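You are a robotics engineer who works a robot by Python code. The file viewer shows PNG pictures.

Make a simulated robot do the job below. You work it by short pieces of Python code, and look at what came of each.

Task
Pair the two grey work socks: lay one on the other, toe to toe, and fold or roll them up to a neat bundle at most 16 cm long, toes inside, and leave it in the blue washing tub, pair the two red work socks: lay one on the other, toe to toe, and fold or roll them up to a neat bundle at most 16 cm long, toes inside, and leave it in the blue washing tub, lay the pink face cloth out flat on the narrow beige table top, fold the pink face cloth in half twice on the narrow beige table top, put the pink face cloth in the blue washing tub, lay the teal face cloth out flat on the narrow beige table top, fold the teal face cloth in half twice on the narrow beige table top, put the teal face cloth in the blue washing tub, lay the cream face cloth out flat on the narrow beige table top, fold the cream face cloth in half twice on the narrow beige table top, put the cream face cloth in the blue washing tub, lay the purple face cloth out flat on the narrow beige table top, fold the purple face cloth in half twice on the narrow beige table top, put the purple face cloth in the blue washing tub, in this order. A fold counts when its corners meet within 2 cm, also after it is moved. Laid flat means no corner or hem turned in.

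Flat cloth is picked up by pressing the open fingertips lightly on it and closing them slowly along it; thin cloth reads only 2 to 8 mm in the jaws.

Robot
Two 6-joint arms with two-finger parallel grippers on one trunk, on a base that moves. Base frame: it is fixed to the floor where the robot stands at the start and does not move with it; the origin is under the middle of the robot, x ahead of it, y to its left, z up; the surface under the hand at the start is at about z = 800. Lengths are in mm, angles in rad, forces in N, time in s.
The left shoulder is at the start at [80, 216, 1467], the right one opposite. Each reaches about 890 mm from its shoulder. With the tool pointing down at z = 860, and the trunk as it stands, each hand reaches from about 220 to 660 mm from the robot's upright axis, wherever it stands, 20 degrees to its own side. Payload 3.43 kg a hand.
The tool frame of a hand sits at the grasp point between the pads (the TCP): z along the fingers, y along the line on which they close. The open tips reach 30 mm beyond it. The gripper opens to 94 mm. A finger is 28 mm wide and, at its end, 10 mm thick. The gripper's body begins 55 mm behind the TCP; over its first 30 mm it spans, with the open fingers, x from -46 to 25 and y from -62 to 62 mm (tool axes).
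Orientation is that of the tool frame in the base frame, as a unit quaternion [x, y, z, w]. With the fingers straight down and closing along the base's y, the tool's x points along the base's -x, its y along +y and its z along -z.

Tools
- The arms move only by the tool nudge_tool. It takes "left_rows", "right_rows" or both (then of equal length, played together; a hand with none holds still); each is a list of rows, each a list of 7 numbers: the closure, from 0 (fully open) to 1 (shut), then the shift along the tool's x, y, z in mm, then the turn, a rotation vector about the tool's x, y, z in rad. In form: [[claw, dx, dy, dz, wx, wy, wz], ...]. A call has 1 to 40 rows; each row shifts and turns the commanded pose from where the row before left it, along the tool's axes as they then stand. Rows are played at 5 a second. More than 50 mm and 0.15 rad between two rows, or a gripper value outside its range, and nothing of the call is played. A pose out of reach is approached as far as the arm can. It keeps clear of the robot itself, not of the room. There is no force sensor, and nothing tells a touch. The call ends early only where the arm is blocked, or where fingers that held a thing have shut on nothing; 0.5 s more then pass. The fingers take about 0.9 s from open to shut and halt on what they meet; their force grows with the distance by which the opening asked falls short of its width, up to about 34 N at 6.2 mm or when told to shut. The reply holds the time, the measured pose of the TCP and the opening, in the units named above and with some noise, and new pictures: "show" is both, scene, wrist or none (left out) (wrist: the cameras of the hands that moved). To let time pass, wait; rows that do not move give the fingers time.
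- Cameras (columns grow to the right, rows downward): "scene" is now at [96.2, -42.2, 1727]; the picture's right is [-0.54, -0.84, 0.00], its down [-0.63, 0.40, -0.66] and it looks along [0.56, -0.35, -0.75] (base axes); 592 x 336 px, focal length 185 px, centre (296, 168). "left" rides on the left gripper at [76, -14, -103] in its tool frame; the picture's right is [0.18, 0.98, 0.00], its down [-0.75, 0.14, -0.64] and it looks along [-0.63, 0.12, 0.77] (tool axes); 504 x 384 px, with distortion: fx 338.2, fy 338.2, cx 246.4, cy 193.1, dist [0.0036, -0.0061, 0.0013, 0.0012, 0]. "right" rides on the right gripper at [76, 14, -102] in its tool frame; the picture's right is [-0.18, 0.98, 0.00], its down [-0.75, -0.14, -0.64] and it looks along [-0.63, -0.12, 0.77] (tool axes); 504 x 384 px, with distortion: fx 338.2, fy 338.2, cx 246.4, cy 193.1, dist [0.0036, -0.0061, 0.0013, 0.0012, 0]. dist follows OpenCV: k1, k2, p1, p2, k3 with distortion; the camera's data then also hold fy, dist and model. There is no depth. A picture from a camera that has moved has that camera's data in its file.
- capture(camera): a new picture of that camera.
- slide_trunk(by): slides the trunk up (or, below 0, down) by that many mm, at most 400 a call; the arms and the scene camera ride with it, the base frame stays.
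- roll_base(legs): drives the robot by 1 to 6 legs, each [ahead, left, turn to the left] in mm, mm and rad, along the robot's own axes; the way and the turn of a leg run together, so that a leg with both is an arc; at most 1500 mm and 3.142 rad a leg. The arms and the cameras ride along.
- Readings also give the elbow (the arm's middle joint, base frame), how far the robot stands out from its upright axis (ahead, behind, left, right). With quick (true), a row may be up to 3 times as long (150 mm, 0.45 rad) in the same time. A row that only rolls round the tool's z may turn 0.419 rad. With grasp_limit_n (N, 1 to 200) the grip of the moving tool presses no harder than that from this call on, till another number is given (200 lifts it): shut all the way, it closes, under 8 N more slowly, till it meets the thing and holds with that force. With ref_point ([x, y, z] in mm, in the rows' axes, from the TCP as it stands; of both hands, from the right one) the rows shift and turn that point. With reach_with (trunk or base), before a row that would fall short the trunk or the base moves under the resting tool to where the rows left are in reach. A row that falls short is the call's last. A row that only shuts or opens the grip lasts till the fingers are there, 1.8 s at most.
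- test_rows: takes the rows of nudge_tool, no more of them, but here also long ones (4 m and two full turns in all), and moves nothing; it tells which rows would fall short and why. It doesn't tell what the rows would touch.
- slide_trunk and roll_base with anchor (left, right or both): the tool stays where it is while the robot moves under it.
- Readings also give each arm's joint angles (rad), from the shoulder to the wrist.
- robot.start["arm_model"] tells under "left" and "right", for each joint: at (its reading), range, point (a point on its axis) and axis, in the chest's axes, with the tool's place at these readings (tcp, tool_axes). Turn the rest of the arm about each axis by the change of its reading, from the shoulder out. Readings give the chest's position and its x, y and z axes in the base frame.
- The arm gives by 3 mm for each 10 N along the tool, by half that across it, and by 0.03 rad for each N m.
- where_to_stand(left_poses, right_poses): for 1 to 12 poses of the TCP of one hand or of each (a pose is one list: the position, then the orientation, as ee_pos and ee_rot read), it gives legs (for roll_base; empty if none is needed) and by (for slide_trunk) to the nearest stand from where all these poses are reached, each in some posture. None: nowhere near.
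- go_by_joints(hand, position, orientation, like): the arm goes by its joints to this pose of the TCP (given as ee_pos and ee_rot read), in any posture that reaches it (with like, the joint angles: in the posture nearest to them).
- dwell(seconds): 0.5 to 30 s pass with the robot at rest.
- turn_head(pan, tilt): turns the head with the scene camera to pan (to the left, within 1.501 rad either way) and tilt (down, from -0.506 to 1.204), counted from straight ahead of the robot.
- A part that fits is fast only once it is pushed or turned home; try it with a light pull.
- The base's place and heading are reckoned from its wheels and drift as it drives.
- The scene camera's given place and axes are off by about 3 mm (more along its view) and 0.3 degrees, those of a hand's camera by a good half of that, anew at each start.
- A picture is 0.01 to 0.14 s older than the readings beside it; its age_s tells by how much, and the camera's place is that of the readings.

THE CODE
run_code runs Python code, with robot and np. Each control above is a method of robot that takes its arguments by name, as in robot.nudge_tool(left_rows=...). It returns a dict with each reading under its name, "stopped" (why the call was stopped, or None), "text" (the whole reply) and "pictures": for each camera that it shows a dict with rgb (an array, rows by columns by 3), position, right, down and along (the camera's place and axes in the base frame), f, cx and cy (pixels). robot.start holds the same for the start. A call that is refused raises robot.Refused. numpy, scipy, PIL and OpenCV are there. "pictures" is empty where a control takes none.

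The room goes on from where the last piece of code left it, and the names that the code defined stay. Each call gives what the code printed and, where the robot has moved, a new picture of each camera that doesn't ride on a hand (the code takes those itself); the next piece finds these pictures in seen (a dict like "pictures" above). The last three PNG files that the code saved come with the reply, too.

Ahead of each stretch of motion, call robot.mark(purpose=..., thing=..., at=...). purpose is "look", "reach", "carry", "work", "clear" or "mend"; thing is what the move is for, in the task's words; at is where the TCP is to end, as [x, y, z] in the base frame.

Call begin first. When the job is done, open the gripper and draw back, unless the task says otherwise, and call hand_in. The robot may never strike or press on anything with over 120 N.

Request:
begin()

```text
The code runs in /workdir/runs/start0.
time_s: 0.0
left_ee_pos: [503.8, -27.3, 999.7]
left_ee_rot: [-0.001, 1.0, 0.0, 0.0]
left_finger_gap: 94.0
left_joint angles: [-0.52, 0.396, 0.0, 1.473, 0.0, -1.869, 0.522]
left_elbow: [231.0, 129.0, 1147.0]
right_ee_pos: [332.7, -427.7, 999.7]
right_ee_rot: [0.0, 1.0, 0.0, 0.0]
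right_finger_gap: 94.0
right_joint angles: [0.698, -0.03, 0.0, 2.039, 0.0, -2.009, -0.698]
right_elbow: [100.0, -233.0, 1104.0]
trunk travel left (down, up): [-799.0, 41.0]
robot x, y, heading: [0.7, -1.5, -0.0]
stands out: [560.0, 330.0, 310.0, 490.0]
chest position: [0.3, -0.1, 1467.1]
chest axes: [[1.0, 0.0, -0.0002], [0.0, 1.0, 0.0001], [0.0002, -0.0001, 1.0]]
head pan, tilt: [-0.567, 0.852]
at 0 s; pictures: scene
```

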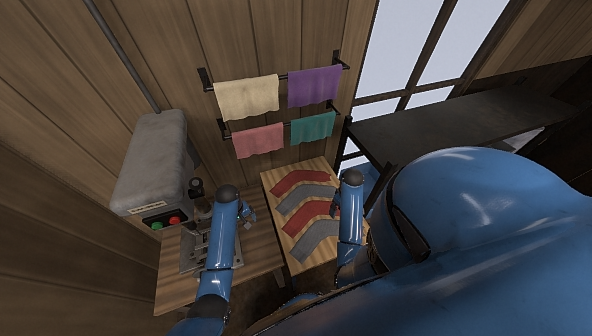

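```python
import json, os
from PIL import Image
import cv2
print(robot.start.keys())
for k,v in robot.start.items():
    if k not in ('pictures','text'): print(k, v)
def save(p, name, s=2):
    im = Image.fromarray(p['rgb'] if isinstance(p,dict) else p)
    im = im.resize((int(im.width*s), int(im.height*s)), Image.LANCZOS)
    im.save(name)
r = robot.capture(camera='scene'); print(r.keys()); S0 = r['pictures']['scene']
print({k:v for k,v in S0.items() if k!='rgb'})
save(S0,'s.png',3)
L0 = robot.capture(camera='left')['pictures']['left']; save(L0,'l.png')
R0 = robot.capture(camera='right')['pictures']['right']; save(R0,'r.png')
print({k:v for k,v in R0.items() if k!='rgb'})
```

```text
dict_keys(['stopped', 'text', 'time_s', 'left_ee_pos', 'left_ee_rot', 'left_finger_gap', 'left_joint angles', 'left_elbow', 'right_ee_pos', 'right_ee_rot', 'right_finger_gap', 'right_joint angles', 'right_elbow', 'trunk travel left (down, up)', 'robot x, y, heading', 'stands out', 'chest position', 'chest axes', 'head pan, tilt', 'pictures', 'arm_model'])
stopped None
time_s 0.0
left_ee_pos [503.8, -27.3, 999.7]
left_ee_rot [-0.001, 1.0, 0.0, 0.0]
left_finger_gap 94.0
left_joint angles [-0.52, 0.396, 0.0, 1.473, 0.0, -1.869, 0.522]
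left_elbow [231.0, 129.0, 1147.0]
right_ee_pos [332.7, -427.7, 999.7]
right_ee_rot [0.0, 1.0, 0.0, 0.0]
right_finger_gap 94.0
right_joint angles [0.698, -0.03, 0.0, 2.039, 0.0, -2.009, -0.698]
right_elbow [100.0, -233.0, 1104.0]
trunk travel left (down, up) [-799.0, 41.0]
robot x, y, heading [0.7, -1.5, -0.0]
stands out [560.0, 330.0, 310.0, 490.0]
chest position [0.3, -0.1, 1467.1]
chest axes [[1.0, 0.0, -0.0002], [0.0, 1.0, 0.0001], [0.0002, -0.0001, 1.0]]
head pan, tilt [-0.567, 0.852]
arm_model {'left': {'at': [-0.52046, 0.39602, 0.0, 1.47253, -0.00017, -1.86907, 0.52185], 'range': [[-1.8675, 1.8675], [-1.15192, 2.16421], [0.0, 0.0], [0.03491, 2.56563], [-2.86234, 2.86234], [-2.00713, 2.00713], [-3.00197, 3.00197]], 'point': [[79.7, 215.8, 102.1], [79.7, 215.8, 0.2], [116.1, 194.9, -100.1], [230.7, 129.2, -319.9], [324.4, 75.5, -325.4], [503.5, -27.2, -262.0], [503.5, -27.1, -332.0]], 'axis': [[-0.0002, 0.0001, 1.0], [-0.4973, -0.8676, 0.0], [0.0, 0.0, 0.0], [-0.4973, -0.8676, 0.0], [-0.8293, 0.4754, -0.2936], [-0.4973, -0.8676, -0.0001], [0.0002, -0.0002, 1.0]], 'slides': [False, False, False, False, False, False, False], 'tcp': [503.5, -27.1, -467.0], 'tool_axes': [[-1.0, -0.0014, 0.0002], [-0.0014, 1.0, 0.0002], [-0.0002, 0.0002, -1.0]]}, 'right': {'at': [0.69848, -0.02932, 0.0, 2.03767, 0.0, -2.00818, -0.69848], 'range': [[-1.8675, 1.8675], [-1.15192, 2.16421], [0.0, 0.0], [0.03491, 2.56563], [-2.86234, 2.86234], [-2.00713, 2.00713], [-3.00197, 3.00197]], 'point': [[79.7, -215.5, 102.1], [79.7, -215.5, 0.2], [77.3, -213.5, -108.4], [100.0, -232.5, -363.1], [182.5, -301.8, -353.6], [332.2, -427.5, -262.0], [332.3, -427.5, -332.0]], 'axis': [[0.0002, -0.0001, -1.0], [-0.6431, -0.7658, -0.0001], [0.0, 0.0, 0.0], [-0.6431, -0.7658, -0.0001], [0.6936, -0.5824, 0.424],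 [-0.643, -0.7658, -0.0001], [0.0004, -0.0002, -1.0]], 'slides': [False, False, False, False, False, False, False], 'tcp': [332.3, -427.6, -467.0], 'tool_axes': [[-1.0, 0.0, -0.0004], [0.0, 1.0, -0.0002], [0.0004, -0.0002, -1.0]]}}
dict_keys(['stopped', 'text', 'taken', 'pictures'])
{'position': array([  96.2,  -42.2, 1727. ]), 'right': array([-0.5379, -0.843 ,  0.    ]), 'down': array([-0.6343,  0.4047, -0.6587]), 'along': array([ 0.5553, -0.3543, -0.7524]), 'f': 185.0, 'cx': 296.0, 'cy': 168.0, 'age_s': 0.013}
{'position': array([ 256.7, -413.8, 1102.5]), 'right': array([ 0.1847,  0.9828, -0.0018]), 'down': array([ 0.7532, -0.1404,  0.6426]), 'along': array([ 0.6313, -0.1201, -0.7662]), 'f': 338.2, 'cx': 246.4, 'cy': 193.1, 'fy': 338.2, 'dist': array([ 0.0036, -0.0061,  0.0013,  0.0012,  0.    ]), 'model': 'radial', 'age_s': 0.015}
at 0 s; pictures: s.png, l.png, r.png
```

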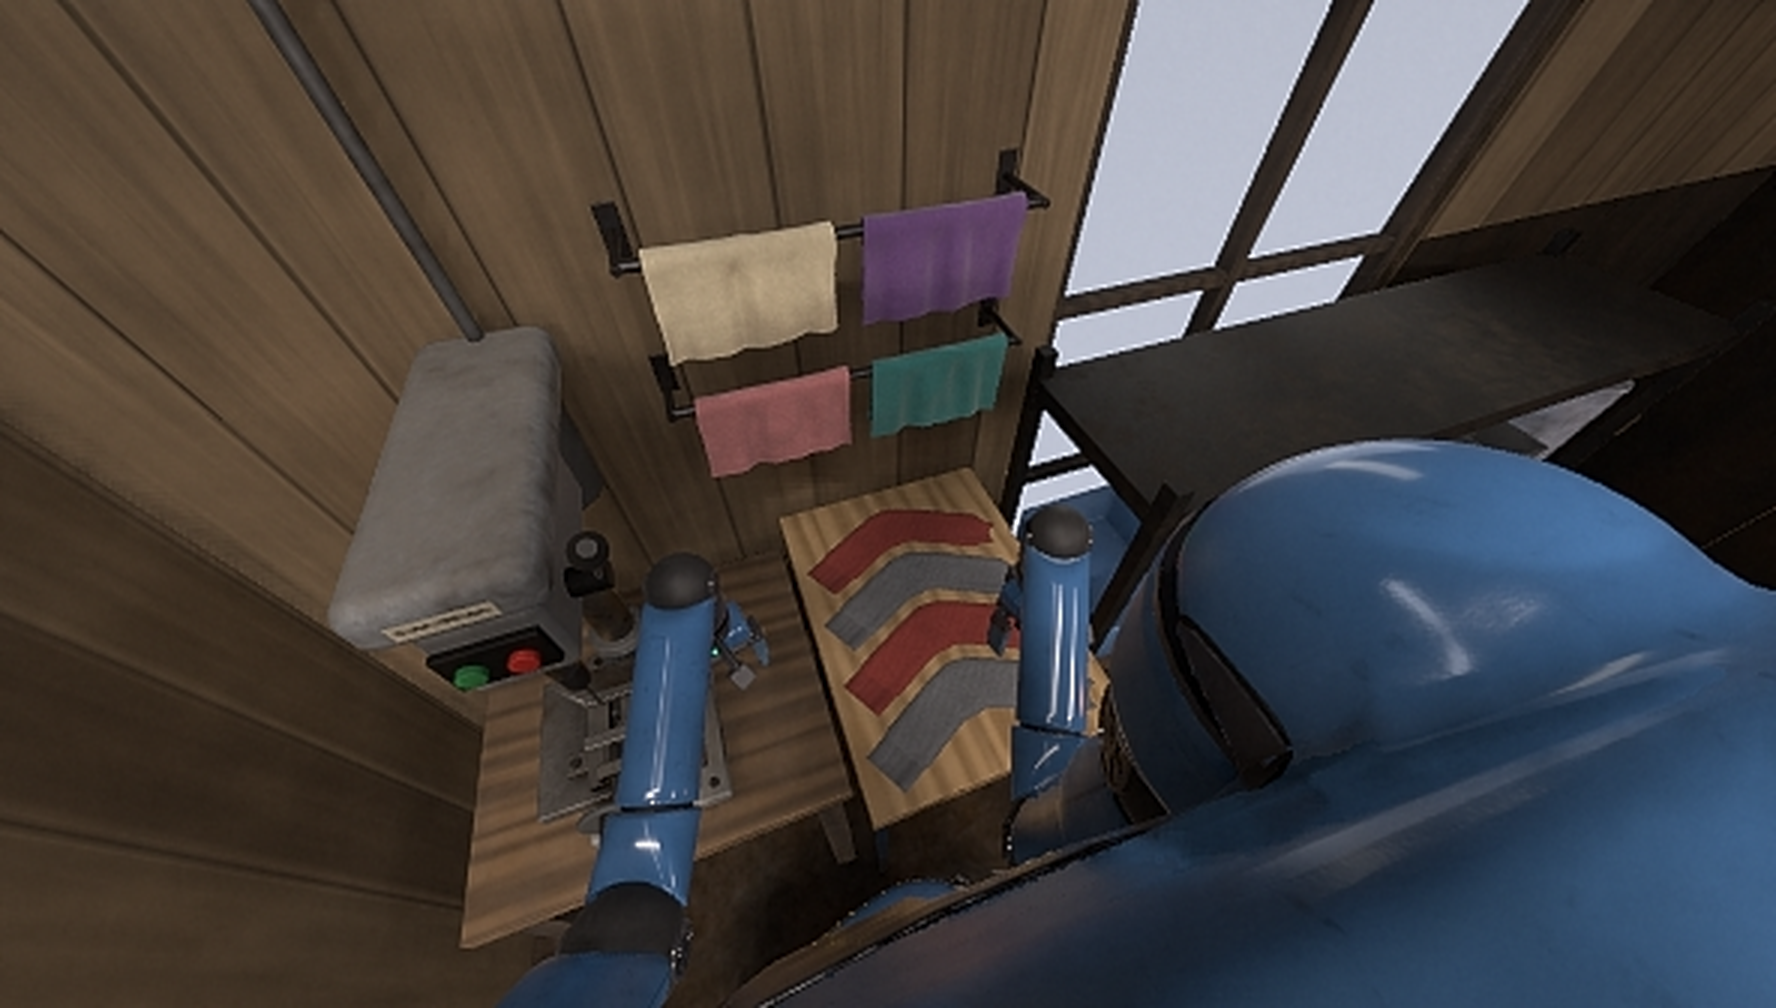

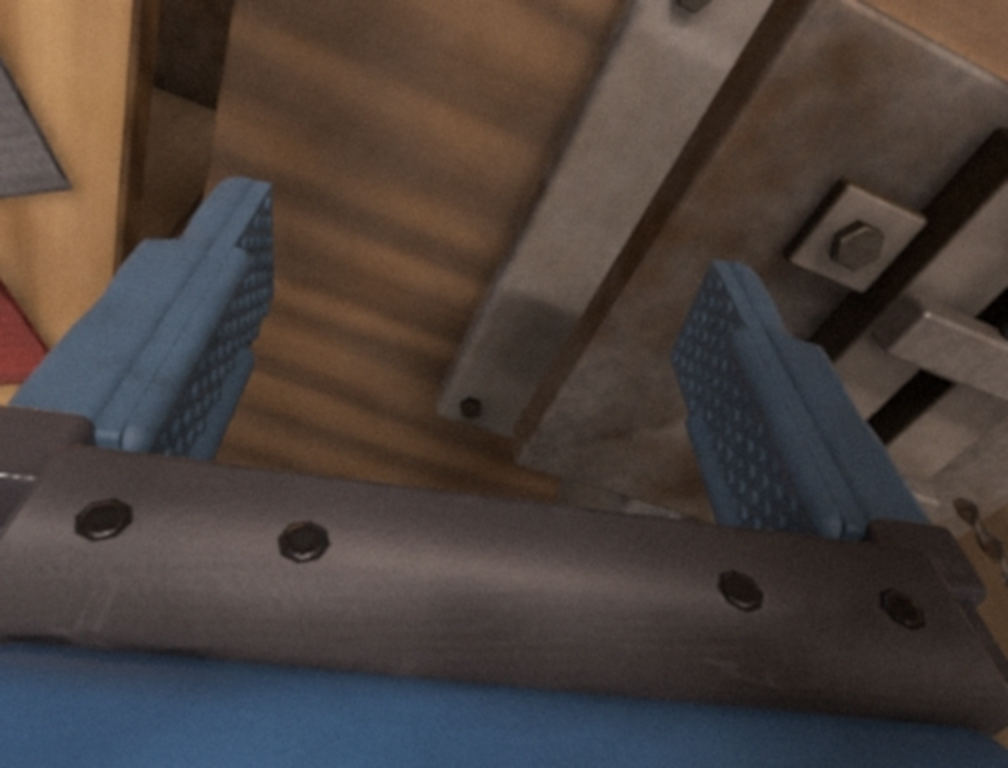

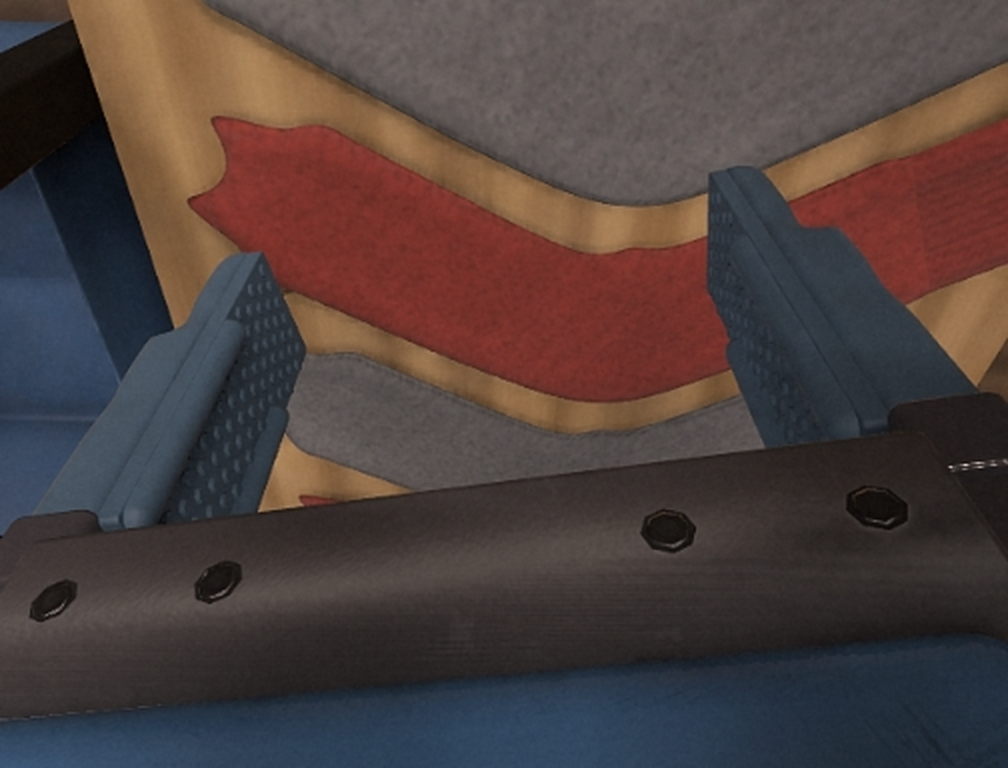

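```python
from scipy.spatial.transform import Rotation as Rot
def ray(p,u,v):
    if 'dist' in p and p.get('dist') is not None:
        K=np.array([[p['f'],0,p['cx']],[0,p.get('fy',p['f']),p['cy']],[0,0,1]])
        xy=cv2.undistortPoints(np.array([[[u,v]]],float),K,np.array(p['dist']))[0,0]
    else: xy=[(u-p['cx'])/p['f'],(v-p['cy'])/p['f']]
    d=xy[0]*p['right']+xy[1]*p['down']+p['along']
    return np.array(p['position'],float), d/np.linalg.norm(d)
def bp(p,u,v,z=800,ax=2):
    o,d=ray(p,u,v); t=(z-o[ax])/d[ax]; return o+t*d
def proj(p,P):
    P=np.atleast_2d(np.array(P,float))-p['position']
    x=P@p['right'];y=P@p['down'];z=P@p['along']
    x=x/z;y=y/z
    if 'dist' in p:
        k1,k2,p1,p2,k3=p['dist'];r2=x*x+y*y;c=1+k1*r2+k2*r2**2+k3*r2**3
        x,y=x*c+2*p1*x*y+p2*(r2+2*x*x), y*c+p1*(r2+2*y*y)+2*p2*x*y
    uv=np.stack([p['f']*x+p['cx'],p.get('fy',p['f'])*y+p['cy']],1)
    uv[z<=0]=-1e4
    return uv
def tri(*obs):
    A=np.zeros((3,3));b=np.zeros(3)
    for p,u,v in obs:
        o,d=ray(p,u,v);M=np.eye(3)-np.outer(d,d);A+=M;b+=M@o
    X=np.linalg.solve(A,b)
    return X,[np.round(proj(p,X)[0]-[u,v],1) for p,u,v in obs]
def ortho(p,x0,x1,y0,y1,z=800,s=1.5,name=None,grid=50):
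    # picture up = +x, picture left = +y
    xs=np.arange(x1,x0,-1/s); ys=np.arange(y1,y0,-1/s)
    Y,X=np.meshgrid(ys,xs)
    uv=proj(p,np.stack([X.ravel(),Y.ravel(),np.full(X.size,z)],1)).astype(np.float32)
    im=cv2.remap(p['rgb'],uv[:,0].reshape(X.shape),uv[:,1].reshape(X.shape),cv2.INTER_CUBIC)
    im=np.ascontiguousarray(im)
    if grid:
        ov=im.copy()
        for x in range(int(np.ceil(x0/grid))*grid,int(x1)+1,grid):
            r=int((x1-x)*s);cv2.line(ov,(0,r),(im.shape[1],r),(255,255,255),1)
        for y in range(int(np.ceil(y0/grid))*grid,int(y1)+1,grid):
            c=int((y1-y)*s);cv2.line(ov,(c,0),(c,im.shape[0]),(255,255,255),1)
        im=cv2.addWeighted(ov,0.3,im,0.7,0)
        for x in range(int(np.ceil(x0/grid))*grid,int(x1)+1,grid):
            cv2.putText(im,str(x),(2,int((x1-x)*s)-2),0,0.4,(255,255,0),1)
        for y in range(int(np.ceil(y0/grid))*grid,int(y1)+1,grid):
            cv2.putText(im,str(y),(int((y1-y)*s)+2,12),0,0.4,(255,255,0),1)
    if name: Image.fromarray(im).save(name)
    return im
ortho(S0,100,900,-950,100,800,1.2,'o.png')
ortho(R0,200,800,-800,-100,800,1.5,'o2.png')
def crop(p,u0,v0,u1,v1,s,name,g=1.0):
    a=(p['rgb'] if isinstance(p,dict) else p)[v0:v1,u0:u1]
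    a=(255*(a/255.)**(1/g)).astype(np.uint8)
    Image.fromarray(a).resize(((u1-u0)*s,(v1-v0)*s),Image.BICUBIC).save(name)
crop(S0,190,40,420,300,5,'c.png',1.4)
```

```text
at 0 s; pictures: o.png, o2.png, c.png
```

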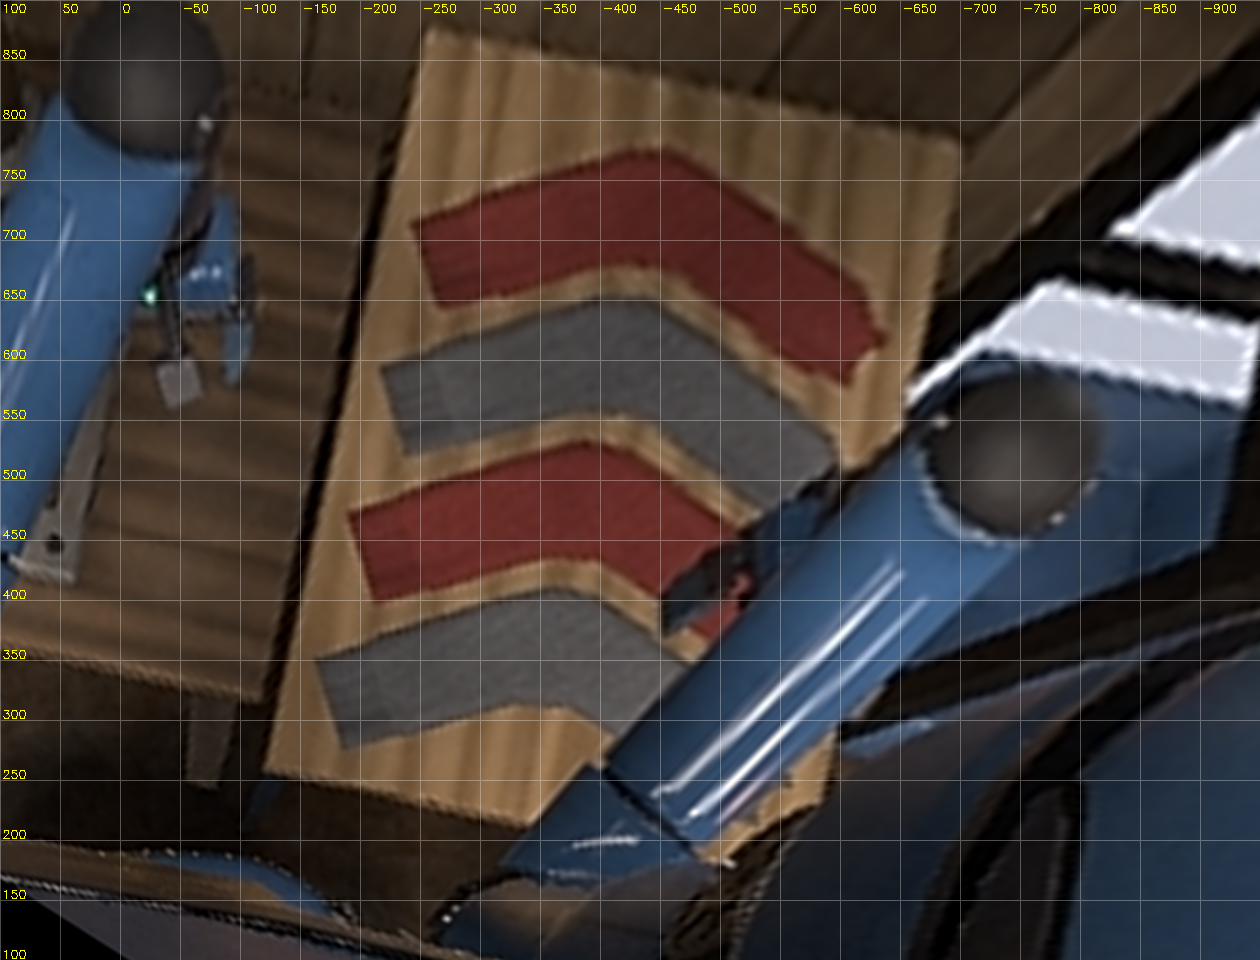

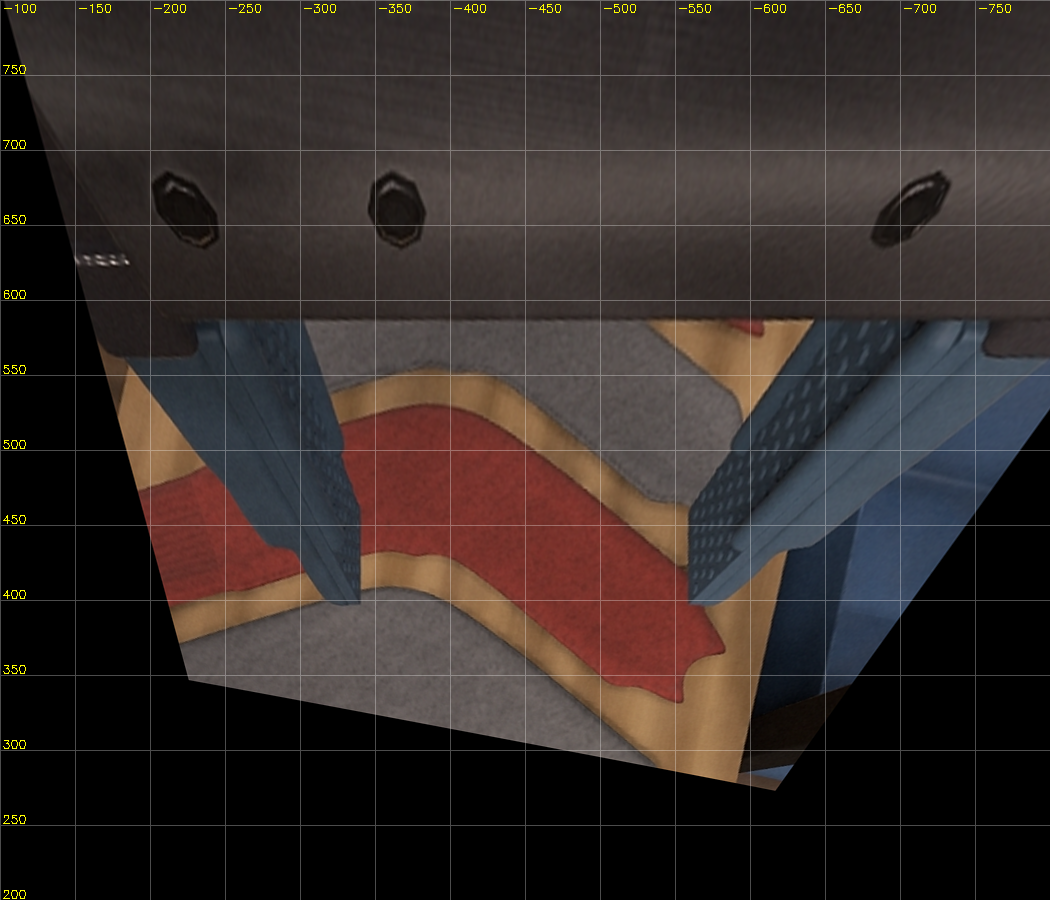

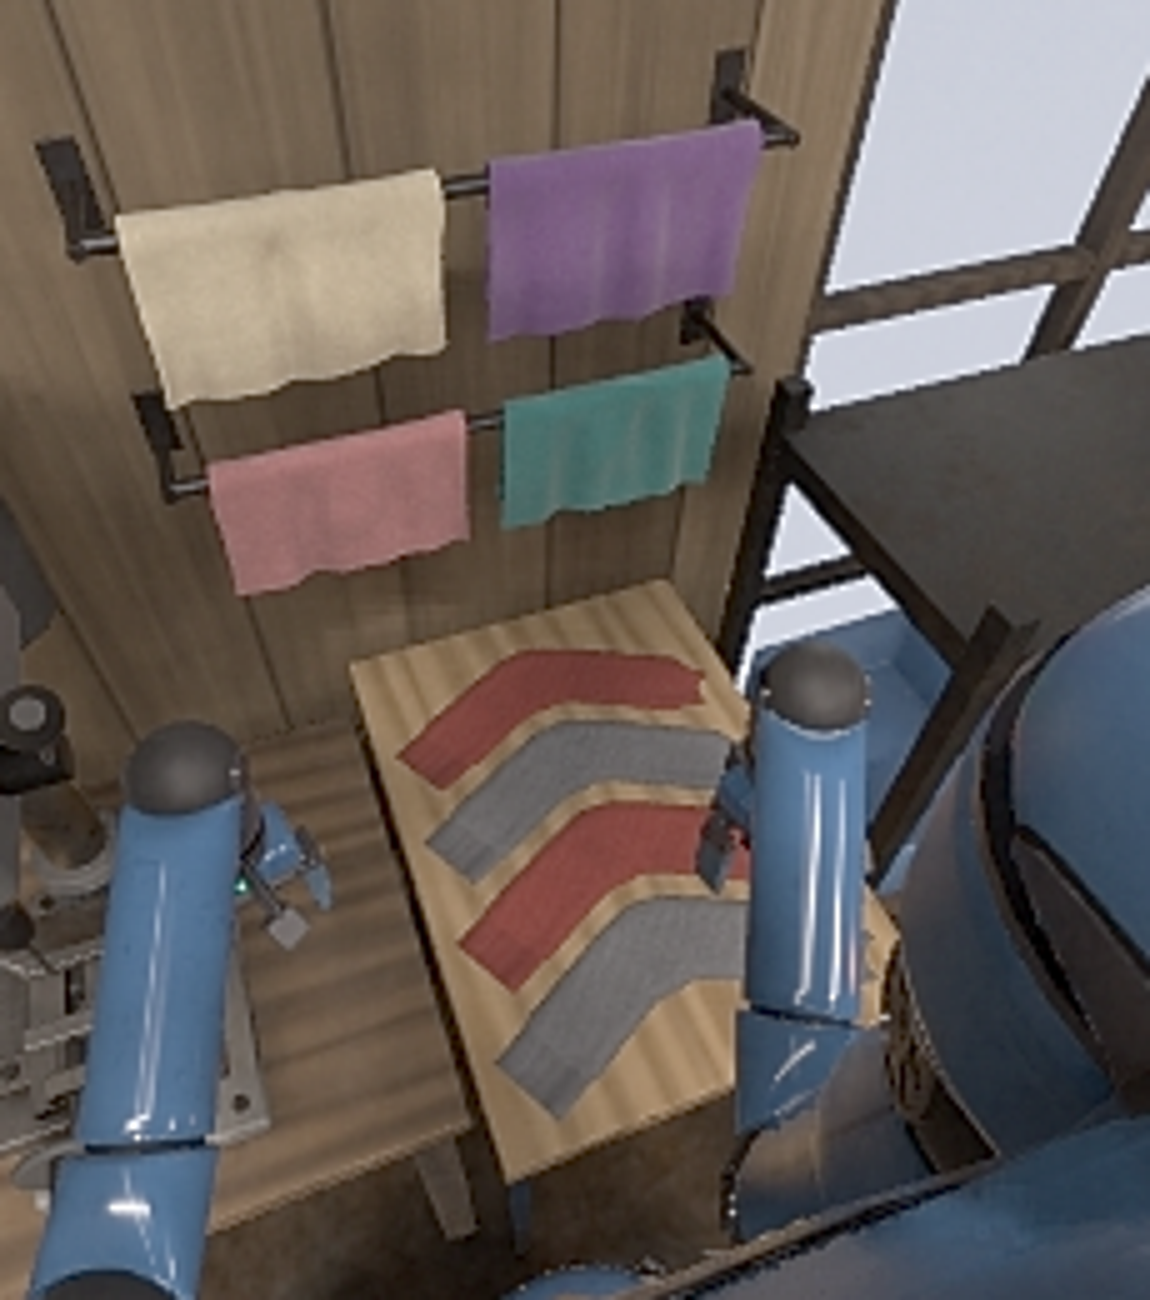

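```python
robot.mark(purpose='look',thing='blue washing tub',at=[333,-428,1000])
r=robot.turn_head(pan=-1.35,tilt=0.7); print(r['text'])
S1=r['pictures']['scene']; print({k:v for k,v in S1.items() if k!='rgb'})
crop(S1,0,0,592,336,3,'s.png',1.7)
```

```text
time_s: 1.5
left_ee_pos: [503.8, -27.3, 999.8]
left_ee_rot: [-0.001, 1.0, 0.0, 0.0]
left_finger_gap: 94.0
left_joint angles: [-0.52, 0.396, 0.0, 1.473, 0.0, -1.869, 0.522]
left_elbow: [231.0, 129.0, 1147.0]
right_ee_pos: [332.7, -427.8, 999.7]
right_ee_rot: [0.0, 1.0, 0.0, 0.0]
right_finger_gap: 94.0
right_joint angles: [0.698, -0.03, 0.0, 2.039, 0.0, -2.009, -0.698]
right_elbow: [100.0, -233.0, 1104.0]
trunk travel left (down, up): [-799.0, 41.0]
robot x, y, heading: [0.7, -1.5, -0.0]
stands out: [560.0, 330.0, 310.0, 490.0]
chest position: [0.2, -0.1, 1467.1]
chest axes: [[1.0, 0.0, -0.0002], [0.0, 1.0, 0.0001], [0.0002, -0.0001, 1.0]]
head pan, tilt: [-1.351, 0.7]
{'position': array([  48.8,  -83.1, 1739.4]), 'right': array([-9.758e-01, -2.186e-01,  1.000e-04]), 'down': array([-0.1408,  0.628 , -0.7654]), 'along': array([ 0.1673, -0.7469, -0.6436]), 'f': 185.0, 'cx': 296.0, 'cy': 168.0, 'age_s': 0.036}
at 2 s; pictures: scene, s.png
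```

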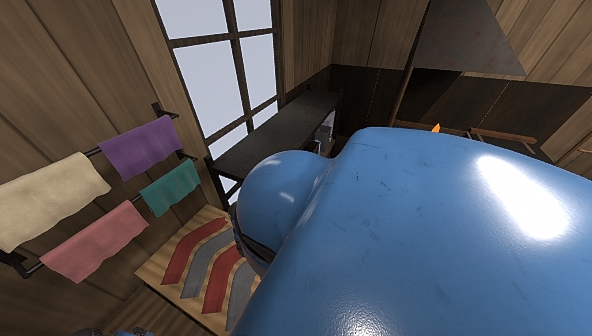

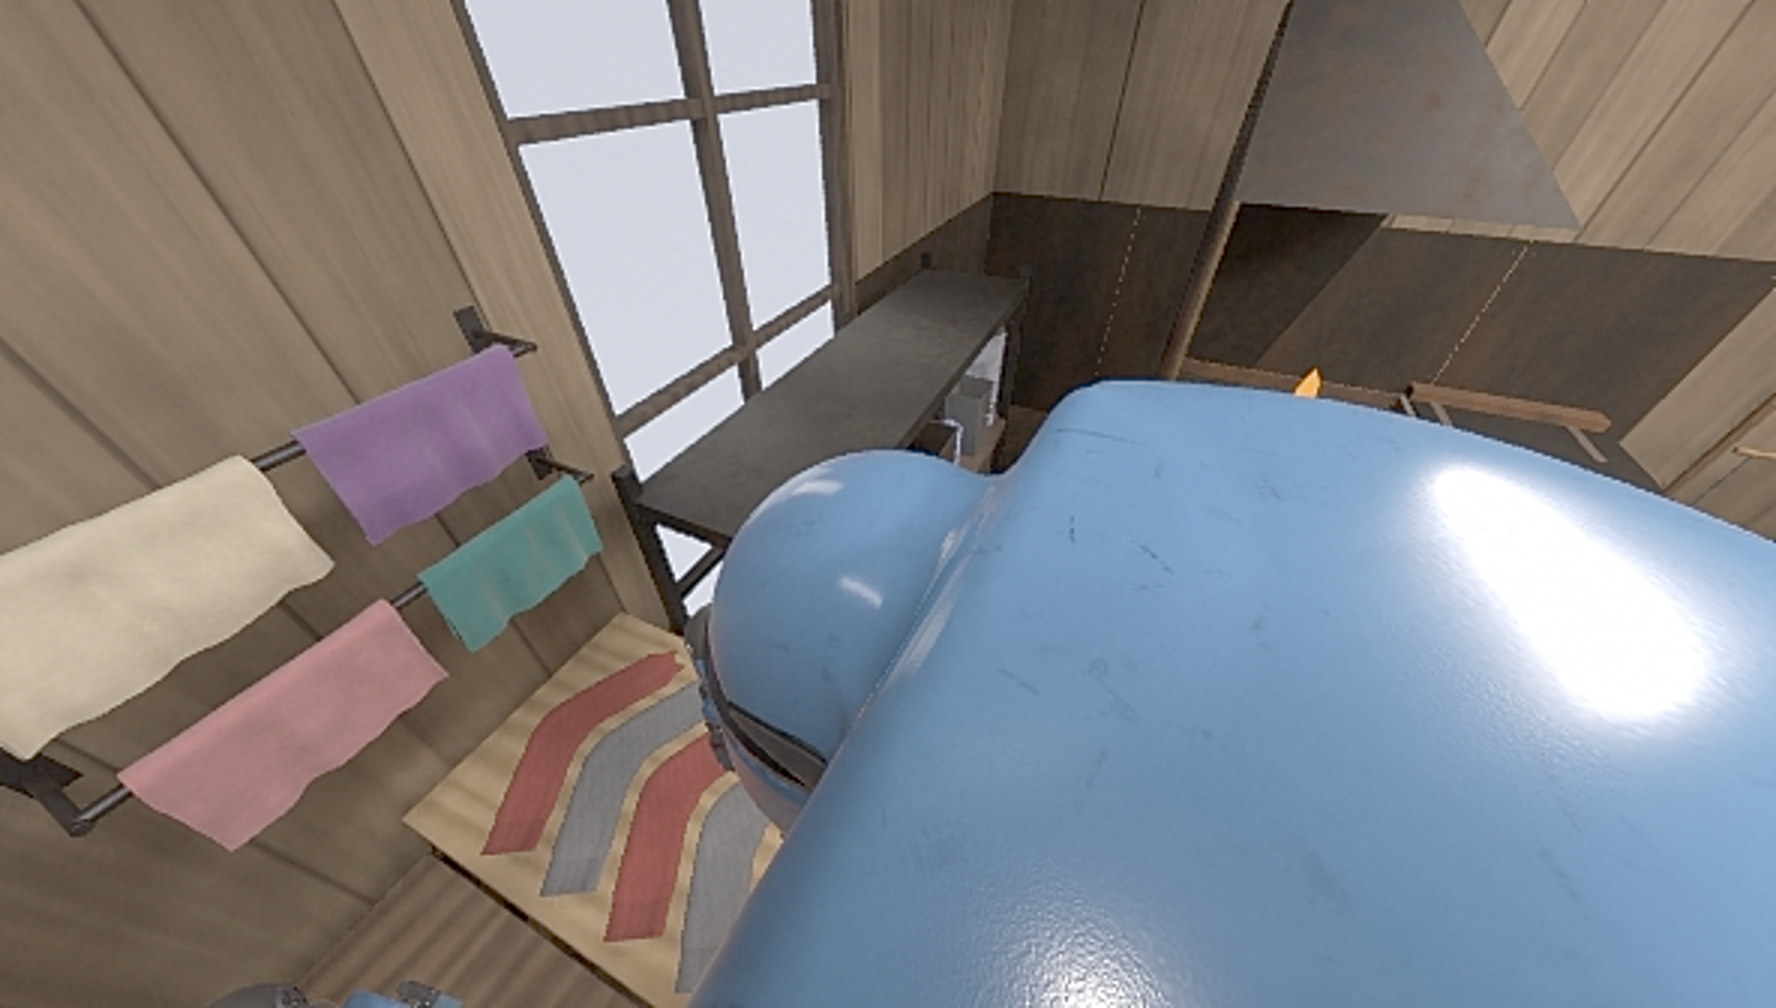

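```python
tc=np.array([[257,-120],[876,-258],[775,-702]])
d=(tc[1]-tc[0])/np.linalg.norm(tc[1]-tc[0]); print(np.arctan2(d[1],d[0]), np.arctan2(*(tc[1]-tc[2])[::-1])-np.pi/2)
TH=-0.221
def Rz(a): return np.array([[np.cos(a),-np.sin(a),0],[np.sin(a),np.cos(a),0],[0,0,1]])
def toT(P): return np.array(P,float)@Rz(TH)
def toB(P): return np.array(P,float)@Rz(TH).T
print(toT(np.c_[tc,[800]*3]).round())
pts={'purple TL':((864,215),(292,431)),'purple BL':((864,324),(373,545)),'purple TR':((1026,193),(508,346)),'purple BR':((1010,296),(550,447)),
'cream TR':((833,222),(246,456)),'cream BR':((836,329),(333,566)),'cream BL':((674,365),(27,762)),
'pink TL':((695,398),(118,773)),'pink BL':((713,478),(233,851)),'pink TR':((848,366),(386,600)),'pink BR':((850,443),(449,675)),
'teal TL':((873,360),(418,573)),'teal BL':((870,437),(472,652)),'teal TR':((1006,333),(572,476)),'teal BR':((994,408),(603,549)),
'post':((1045,352),(623,472)),'tableFL':((779,520),(402,820)),'tableFR':((969,468),(625,613)),'rail up R end':((1047,204),(535,347)),'rail low L':((674,414),(78,828))}
for k,(a,b) in pts.items():
    X,e=tri((S0,(a[0]+.5)/3-.5,(a[1]+.5)/3-.5),(S1,(b[0]+.5)/3-.5,(b[1]+.5)/3-.5)); print(k,toT(X).round(),e)
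def camT(p):
    q=dict(p)
    for k in ('position','right','down','along'): q[k]=toT(p[k])
    return q
S0T=camT(S0);S1T=camT(S1);R0T=camT(R0)
for U in (820,850,880,920):
    print(U,[bp(S0T,a[0]/3,a[1]/3,U,0).round().tolist() for k,(a,b) in pts.items() if k in('pink TL','pink TR','pink BL','cream TR','cream BR','post')])
crop(S0,320,100,420,260,8,'c.png',1.8)
crop(R0,0,0,200,300,4,'c2.png',1.6)
```

```text
-0.2193530572773948 -0.2236712862350292
[[ 277.  -61.  800.]
 [ 911.  -60.  800.]
 [ 910. -515.  800.]]
purple TL [ 822. -246. 1434.] [array([0. , 0.3]), array([-0.2, -0.3])]
purple BL [ 785. -229. 1303.] [array([0. , 0.2]), array([-0.2, -0.2])]
purple TR [ 857. -506. 1415.] [array([0. , 0.7]), array([-0.5, -0.6])]
purple BR [ 747. -438. 1322.] [array([0.1, 1.1]), array([-0.8, -0.9])]
cream TR [ 827. -205. 1428.] [array([0.1, 0.5]), array([-0.5, -0.5])]
cream BR [ 816. -195. 1285.] [array([-0. , -0.1]), array([0.1, 0. ])]
cream BL [ 765.   34. 1307.] [array([0.1, 0.6]), array([-0.8, -0.7])]
pink TL [ 840.   27. 1199.] [array([0. , 0.2]), array([-0.1, -0.2])]
pink BL [ 825.   38. 1045.] [array([-0., -0.]), array([ 0., -0.])]
pink TR [ 825. -212. 1208.] [array([0.1, 0.6]), array([-0.5, -0.6])]
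pink BR [ 862. -216. 1012.] [array([-0. ,  0.2]), array([-0.1, -0.2])]
teal TL [ 842. -259. 1200.] [array([-0. ,  0.1]), array([-0. , -0.1])]
teal BL [ 855. -254. 1024.] [array([-0., -0.]), array([0., 0.])]
teal TR [ 833. -498. 1203.] [array([0. , 0.5]), array([-0.3, -0.4])]
teal BR [ 768. -458. 1101.] [array([-0. ,  0.3]), array([-0.2, -0.3])]
post [ 820. -577. 1158.] [array([-0. , -0.1]), array([0. , 0.1])]
tableFL [940. -59. 762.] [array([-0., -0.]), array([0., 0.])]
tableFR [1010. -574.  682.] [array([0. , 0.5]), array([-0.3, -0.4])]
rail up R end [ 827. -524. 1410.] [array([-0. ,  0.2]), array([-0.1, -0.2])]
rail low L [ 758.   55. 1237.] [array([0.1, 0.8]), array([-1. , -0.9])]
820 [[820.0, -205.0, 1431.0], [820.0, -198.0, 1280.0], [820.0, 24.0, 1212.0], [820.0, 37.0, 1046.0], [820.0, -212.0, 1212.0], [820.0, -580.0, 1155.0]]
850 [[850.0, -212.0, 1419.0], [850.0, -205.0, 1262.0], [850.0, 26.0, 1191.0], [850.0, 39.0, 1018.0], [850.0, -220.0, 1191.0], [850.0, -603.0, 1131.0]]
880 [[880.0, -220.0, 1407.0], [880.0, -212.0, 1243.0], [880.0, 28.0, 1169.0], [880.0, 42.0, 989.0], [880.0, -228.0, 1169.0], [880.0, -627.0, 1107.0]]
920 [[920.0, -230.0, 1390.0], [920.0, -222.0, 1218.0], [920.0, 31.0, 1141.0], [920.0, 45.0, 951.0], [920.0, -239.0, 1141.0], [920.0, -658.0, 1075.0]]
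at 2 s; pictures: c.png, c2.png
```

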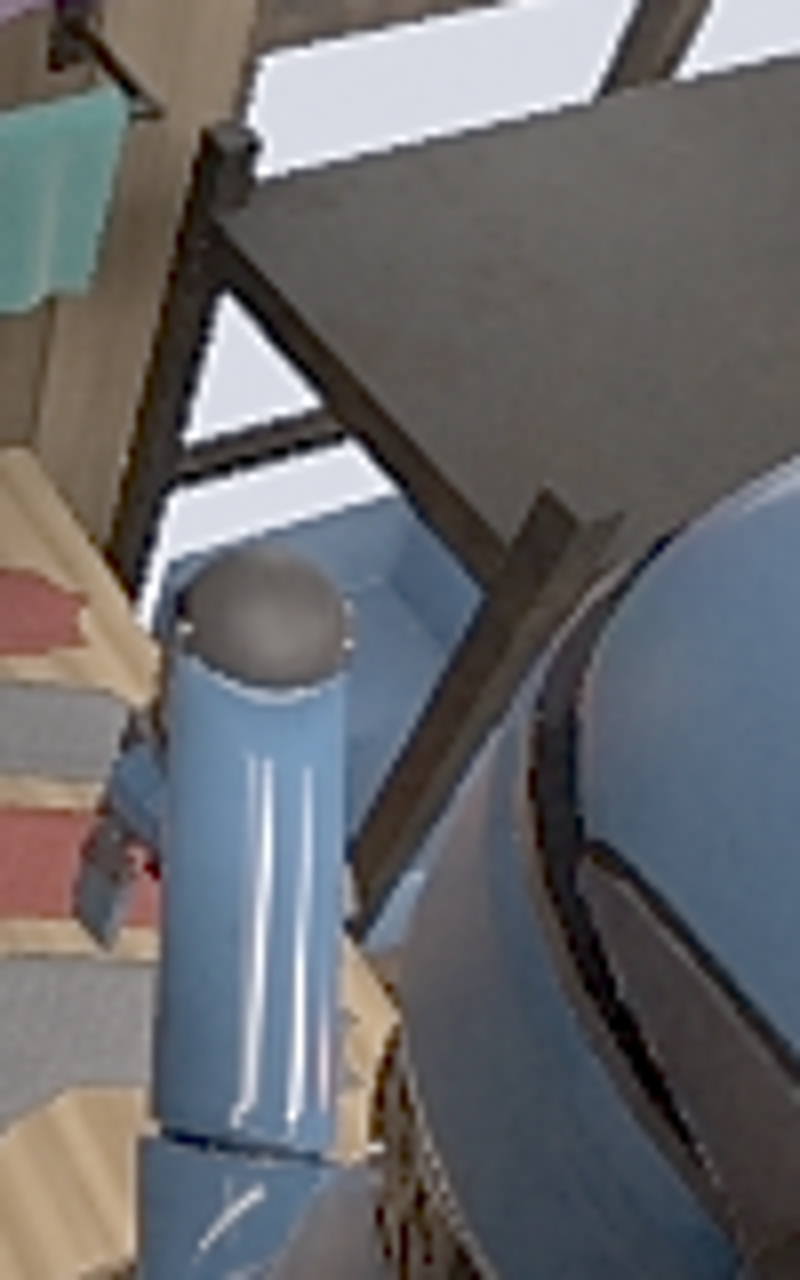

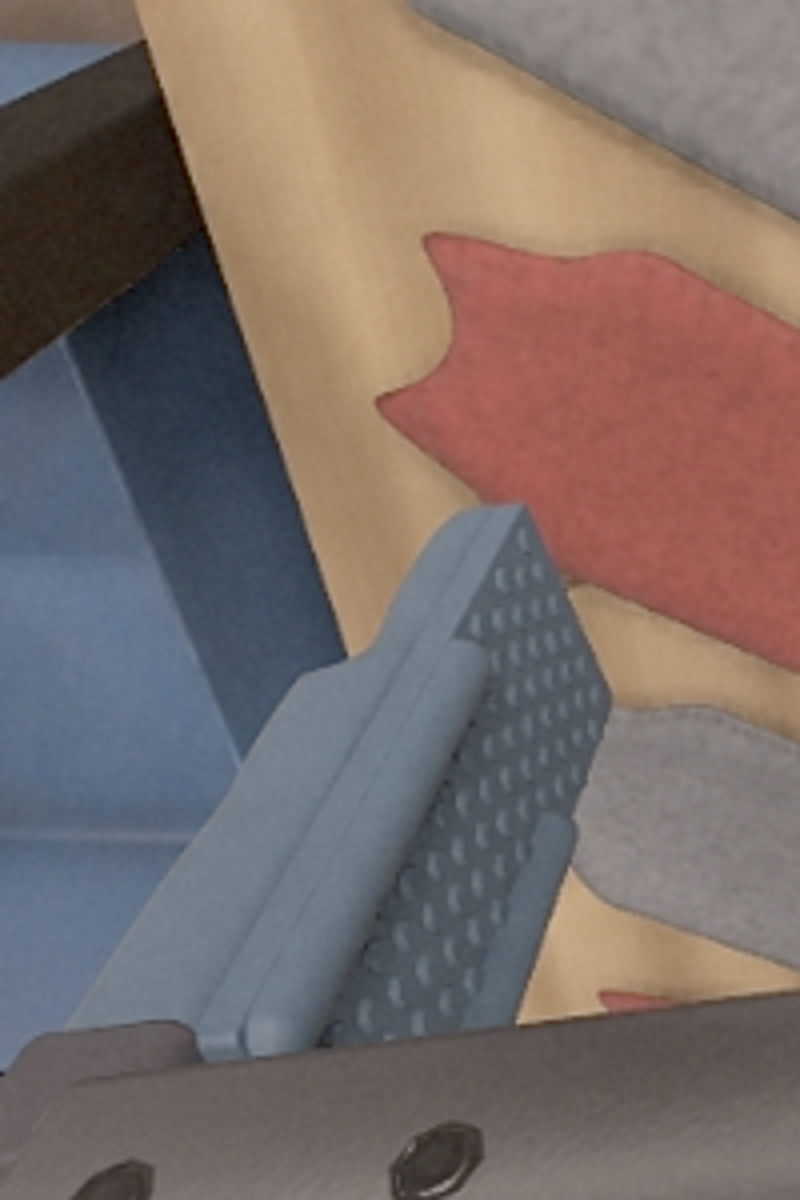

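```python
def c8(u,v): return (320+(u+.5)/8-.5,100+(v+.5)/8-.5)
def c4(u,v): return ((u+.5)/4-.5,(v+.5)/4-.5)
def bearing(p,uv):
    o,d=ray(p,*uv); return o[:2].round(), round(float(np.arctan2(d[1],d[0])),3)
for uv in [(540,488),(345,862),(578,525),(622,512),(362,940)]: print('S',bearing(S0T,c8(*uv)))
for uv in [(0,105),(145,42),(0,190),(160,95),(0,380),(205,230)]: print('R',bearing(R0T,c4(*uv)))
for z in (450,550,650,750):
    print(z,'rim back',bp(S0T,*c8(165,560),z).round(),bp(S0T,*c8(393,496),z).round(),'floor corner',bp(S0T,*c8(385,580),z).round(),'front',bp(S0T,*c8(365,955),z).round(), 'R',bp(R0T,*c4(0,45),z).round(),bp(R0T,*c4(65,340),z).round(),bp(R0T,*c4(240,765),z).round())
for z in (200,300,400): print('base',[bp(S0T,u/3,v/3,z).round() for u,v in [(830,925),(870,893),(920,880),(965,882)]])
print('leg',bp(S0T,885/3,868/3,0).round(), 'leg2',bp(S0T,848/3,860/3,0).round())
AM=robot.start['arm_model']
def fk(hand,q,all_=False):
    m=AM[hand];R=np.eye(3);t=np.zeros(3);P=[];A=[]
    for i in range(7):
        p=np.array(m['point'][i]);a=np.array(m['axis'][i])
        P.append(R@p+t)
        if np.linalg.norm(a)<.5: A.append(a);continue
        a=a/np.linalg.norm(a);A.append(R@a)
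        Ri=Rot.from_rotvec(a*(q[i]-m['at'][i])).as_matrix()
        t=R@(p-Ri@p)+t;R=R@Ri
    tcp=R@np.array(m['tcp'])+t;ax=R@np.array(m['tool_axes']).T
    return (tcp,ax,np.array(P),np.array(A)) if all_ else (tcp,ax)
def ik(hand,p,R,q0,it=80):
    q=np.array(q0,float);rg=np.array(AM[hand]['range'])
    for _ in range(it):
        t,ax,P,A=fk(hand,q,True)
        e=np.r_[p-t,200*Rot.from_matrix(R@ax.T).as_rotvec()]
        if np.linalg.norm(e)<.05:break
        J=np.array([np.r_[np.cross(A[i],t-P[i]),200*A[i]] for i in range(7)]).T
        dq=J.T@np.linalg.solve(J@J.T+25*np.eye(6),e)
        dq*=min(1,.3/max(np.abs(dq).max(),1e-9))
        q=np.clip(q+dq,rg[:,0],rg[:,1])
    return q,np.linalg.norm(e)
print(robot.where_to_stand.__doc__)
```

```text
S (array([103., -20.]), -0.967)
S (array([103., -20.]), -0.973)
S (array([103., -20.]), -1.005)
S (array([103., -20.]), -1.027)
S (array([103., -20.]), -1.028)
R (array([ 341., -347.]), -1.194)
R (array([ 341., -347.]), -1.19)
R (array([ 341., -347.]), -1.136)
R (array([ 341., -347.]), -1.141)
R (array([ 341., -347.]), -1.018)
R (array([ 341., -347.]), -1.015)
450 rim back [1000. -772.  450.] [  997. -1075.   450.] floor corner [ 889. -990.  450.] front [ 510. -711.  450.] R [ 489. -774.  450.] [ 623. -798.  450.] [ 898. -798.  450.]
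550 rim back [ 930. -713.  550.] [ 927. -992.  550.] floor corner [ 828. -915.  550.] front [ 478. -657.  550.] R [ 467. -708.  550.] [ 580. -729.  550.] [ 812. -729.  550.]
650 rim back [ 859. -654.  650.] [ 857. -909.  650.] floor corner [ 766. -839.  650.] front [ 446. -603.  650.] R [ 444. -643.  650.] [ 537. -660.  650.] [ 727. -660.  650.]
750 rim back [ 789. -596.  750.] [ 787. -827.  750.] floor corner [ 705. -763.  750.] front [ 414. -549.  750.] R [ 421. -578.  750.] [ 493. -591.  750.] [ 642. -591.  750.]
base [array([247.,  63., 200.]), array([272., -38., 200.]), array([ 257., -154.,  200.]), array([ 218., -249.,  200.])]
base [array([238.,  58., 300.]), array([261., -37., 300.]), array([ 247., -145.,  300.]), array([ 210., -234.,  300.])]
base [array([228.,  52., 400.]), array([250., -36., 400.]), array([ 236., -136.,  400.]), array([ 203., -219.,  400.])]
leg [332. -95.   0.] leg2 [383.  -8.   0.]
None
at 2 s; pictures: none, as the robot has not moved
```

```python
ST={}
def upd(r):
    for k in r:
        if k not in('text','pictures'): ST[k]=r[k]
    if r.get('stopped'): print('STOPPED:',r['stopped'])
    return r
upd(r)
def pose(h): return toT(ST[h+'_ee_pos']), Rz(TH).T@Rot.from_quat(ST[h+'_ee_rot']).as_matrix()
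def base():
    x,y,h=ST['robot x, y, heading']; return toT([x,y,0])[:2], h-TH
def leg_to(u,v,hd=0):
    p,h=base(); dh=hd-h; dd=Rz(h+dh/2).T@np.r_[np.array([u,v])-p,0]
    k=1 if abs(dh)<1e-6 else (dh/2)/np.sin(dh/2)
    return [float(dd[0]*k),float(dd[1]*k),float(dh)]
def mark(purpose,thing,atT): robot.mark(purpose=purpose,thing=thing,at=[round(float(x)) for x in toB(atT)])
def status():
    print('t',ST['time_s'],'base',np.round(base()[0]),round(base()[1],3),'chest z',ST['chest position'][2])
    for h in('left','right'):
        p,R=pose(h);print(h,p.round(1),'z',R[:,2].round(2),'y',R[:,1].round(2),'gap',ST[h+'_finger_gap'],'q',ST[h+'_joint angles'],'elb',toT(ST[h+'_elbow']).round())
def cap(c): return camT(robot.capture(camera=c)['pictures'][c])
lg=leg_to(0,-270);print(lg)
mark('reach','grey work socks',pose('right')[0])
upd(robot.turn_head(pan=0,tilt=0.9))
r=upd(robot.roll_base(legs=[lg],anchor='both'));print(r['text']);status()
S2=cap('scene');crop(S2,0,0,592,336,3,'s.png',1.5)
ortho(S2,230,950,-750,50,800,1.4,'o.png')
```

```text
[-30.697898619785473, -267.4836420177126, -0.221]
time_s: 9.3
left_ee_pos: [506.0, -19.6, 999.6]
left_ee_rot: [-0.002, 1.0, 0.0, -0.002]
left_finger_gap: 94.0
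left_joint angles: [0.314, 0.265, 0.0, 1.667, -0.002, -1.936, -0.091]
left_elbow: [198.0, -49.0, 1127.0]
right_ee_pos: [335.1, -419.4, 999.8]
right_ee_rot: [-0.001, 1.0, -0.002, -0.001]
right_finger_gap: 94.0
right_joint angles: [-0.394, 0.072, 0.0, 1.923, -0.003, -1.997, 0.171]
right_elbow: [35.0, -471.0, 1108.0]
trunk travel left (down, up): [-799.0, 41.0]
robot x, y, heading: [-56.3, -254.7, -0.22]
stands out: [550.0, 360.0, 420.0, 380.0]
chest position: [-57.3, -254.1, 1467.1]
chest axes: [[0.9758, -0.2187, -0.0001], [0.2187, 0.9758, -0.0001], [0.0002, 0.0001, 1.0]]
head pan, tilt: [-0.002, 0.902]
t 9.3 base [   1. -261.] 0.001 chest z 1467.1
left [498.   91.8 999.6] z [-0. -0. -1.] y [-0.22  0.97  0.  ] gap 94.0 q [0.314, 0.265, 0.0, 1.667, -0.002, -1.936, -0.091] elb [ 204.   -4. 1127.]
right [ 418.9 -335.7  999.8] z [-0. -0. -1.] y [-0.22  0.98 -0.  ] gap 94.0 q [-0.394, 0.072, 0.0, 1.923, -0.003, -1.997, 0.171] elb [ 137. -452. 1108.]
at 9 s; pictures: scene, s.png, o.png
```

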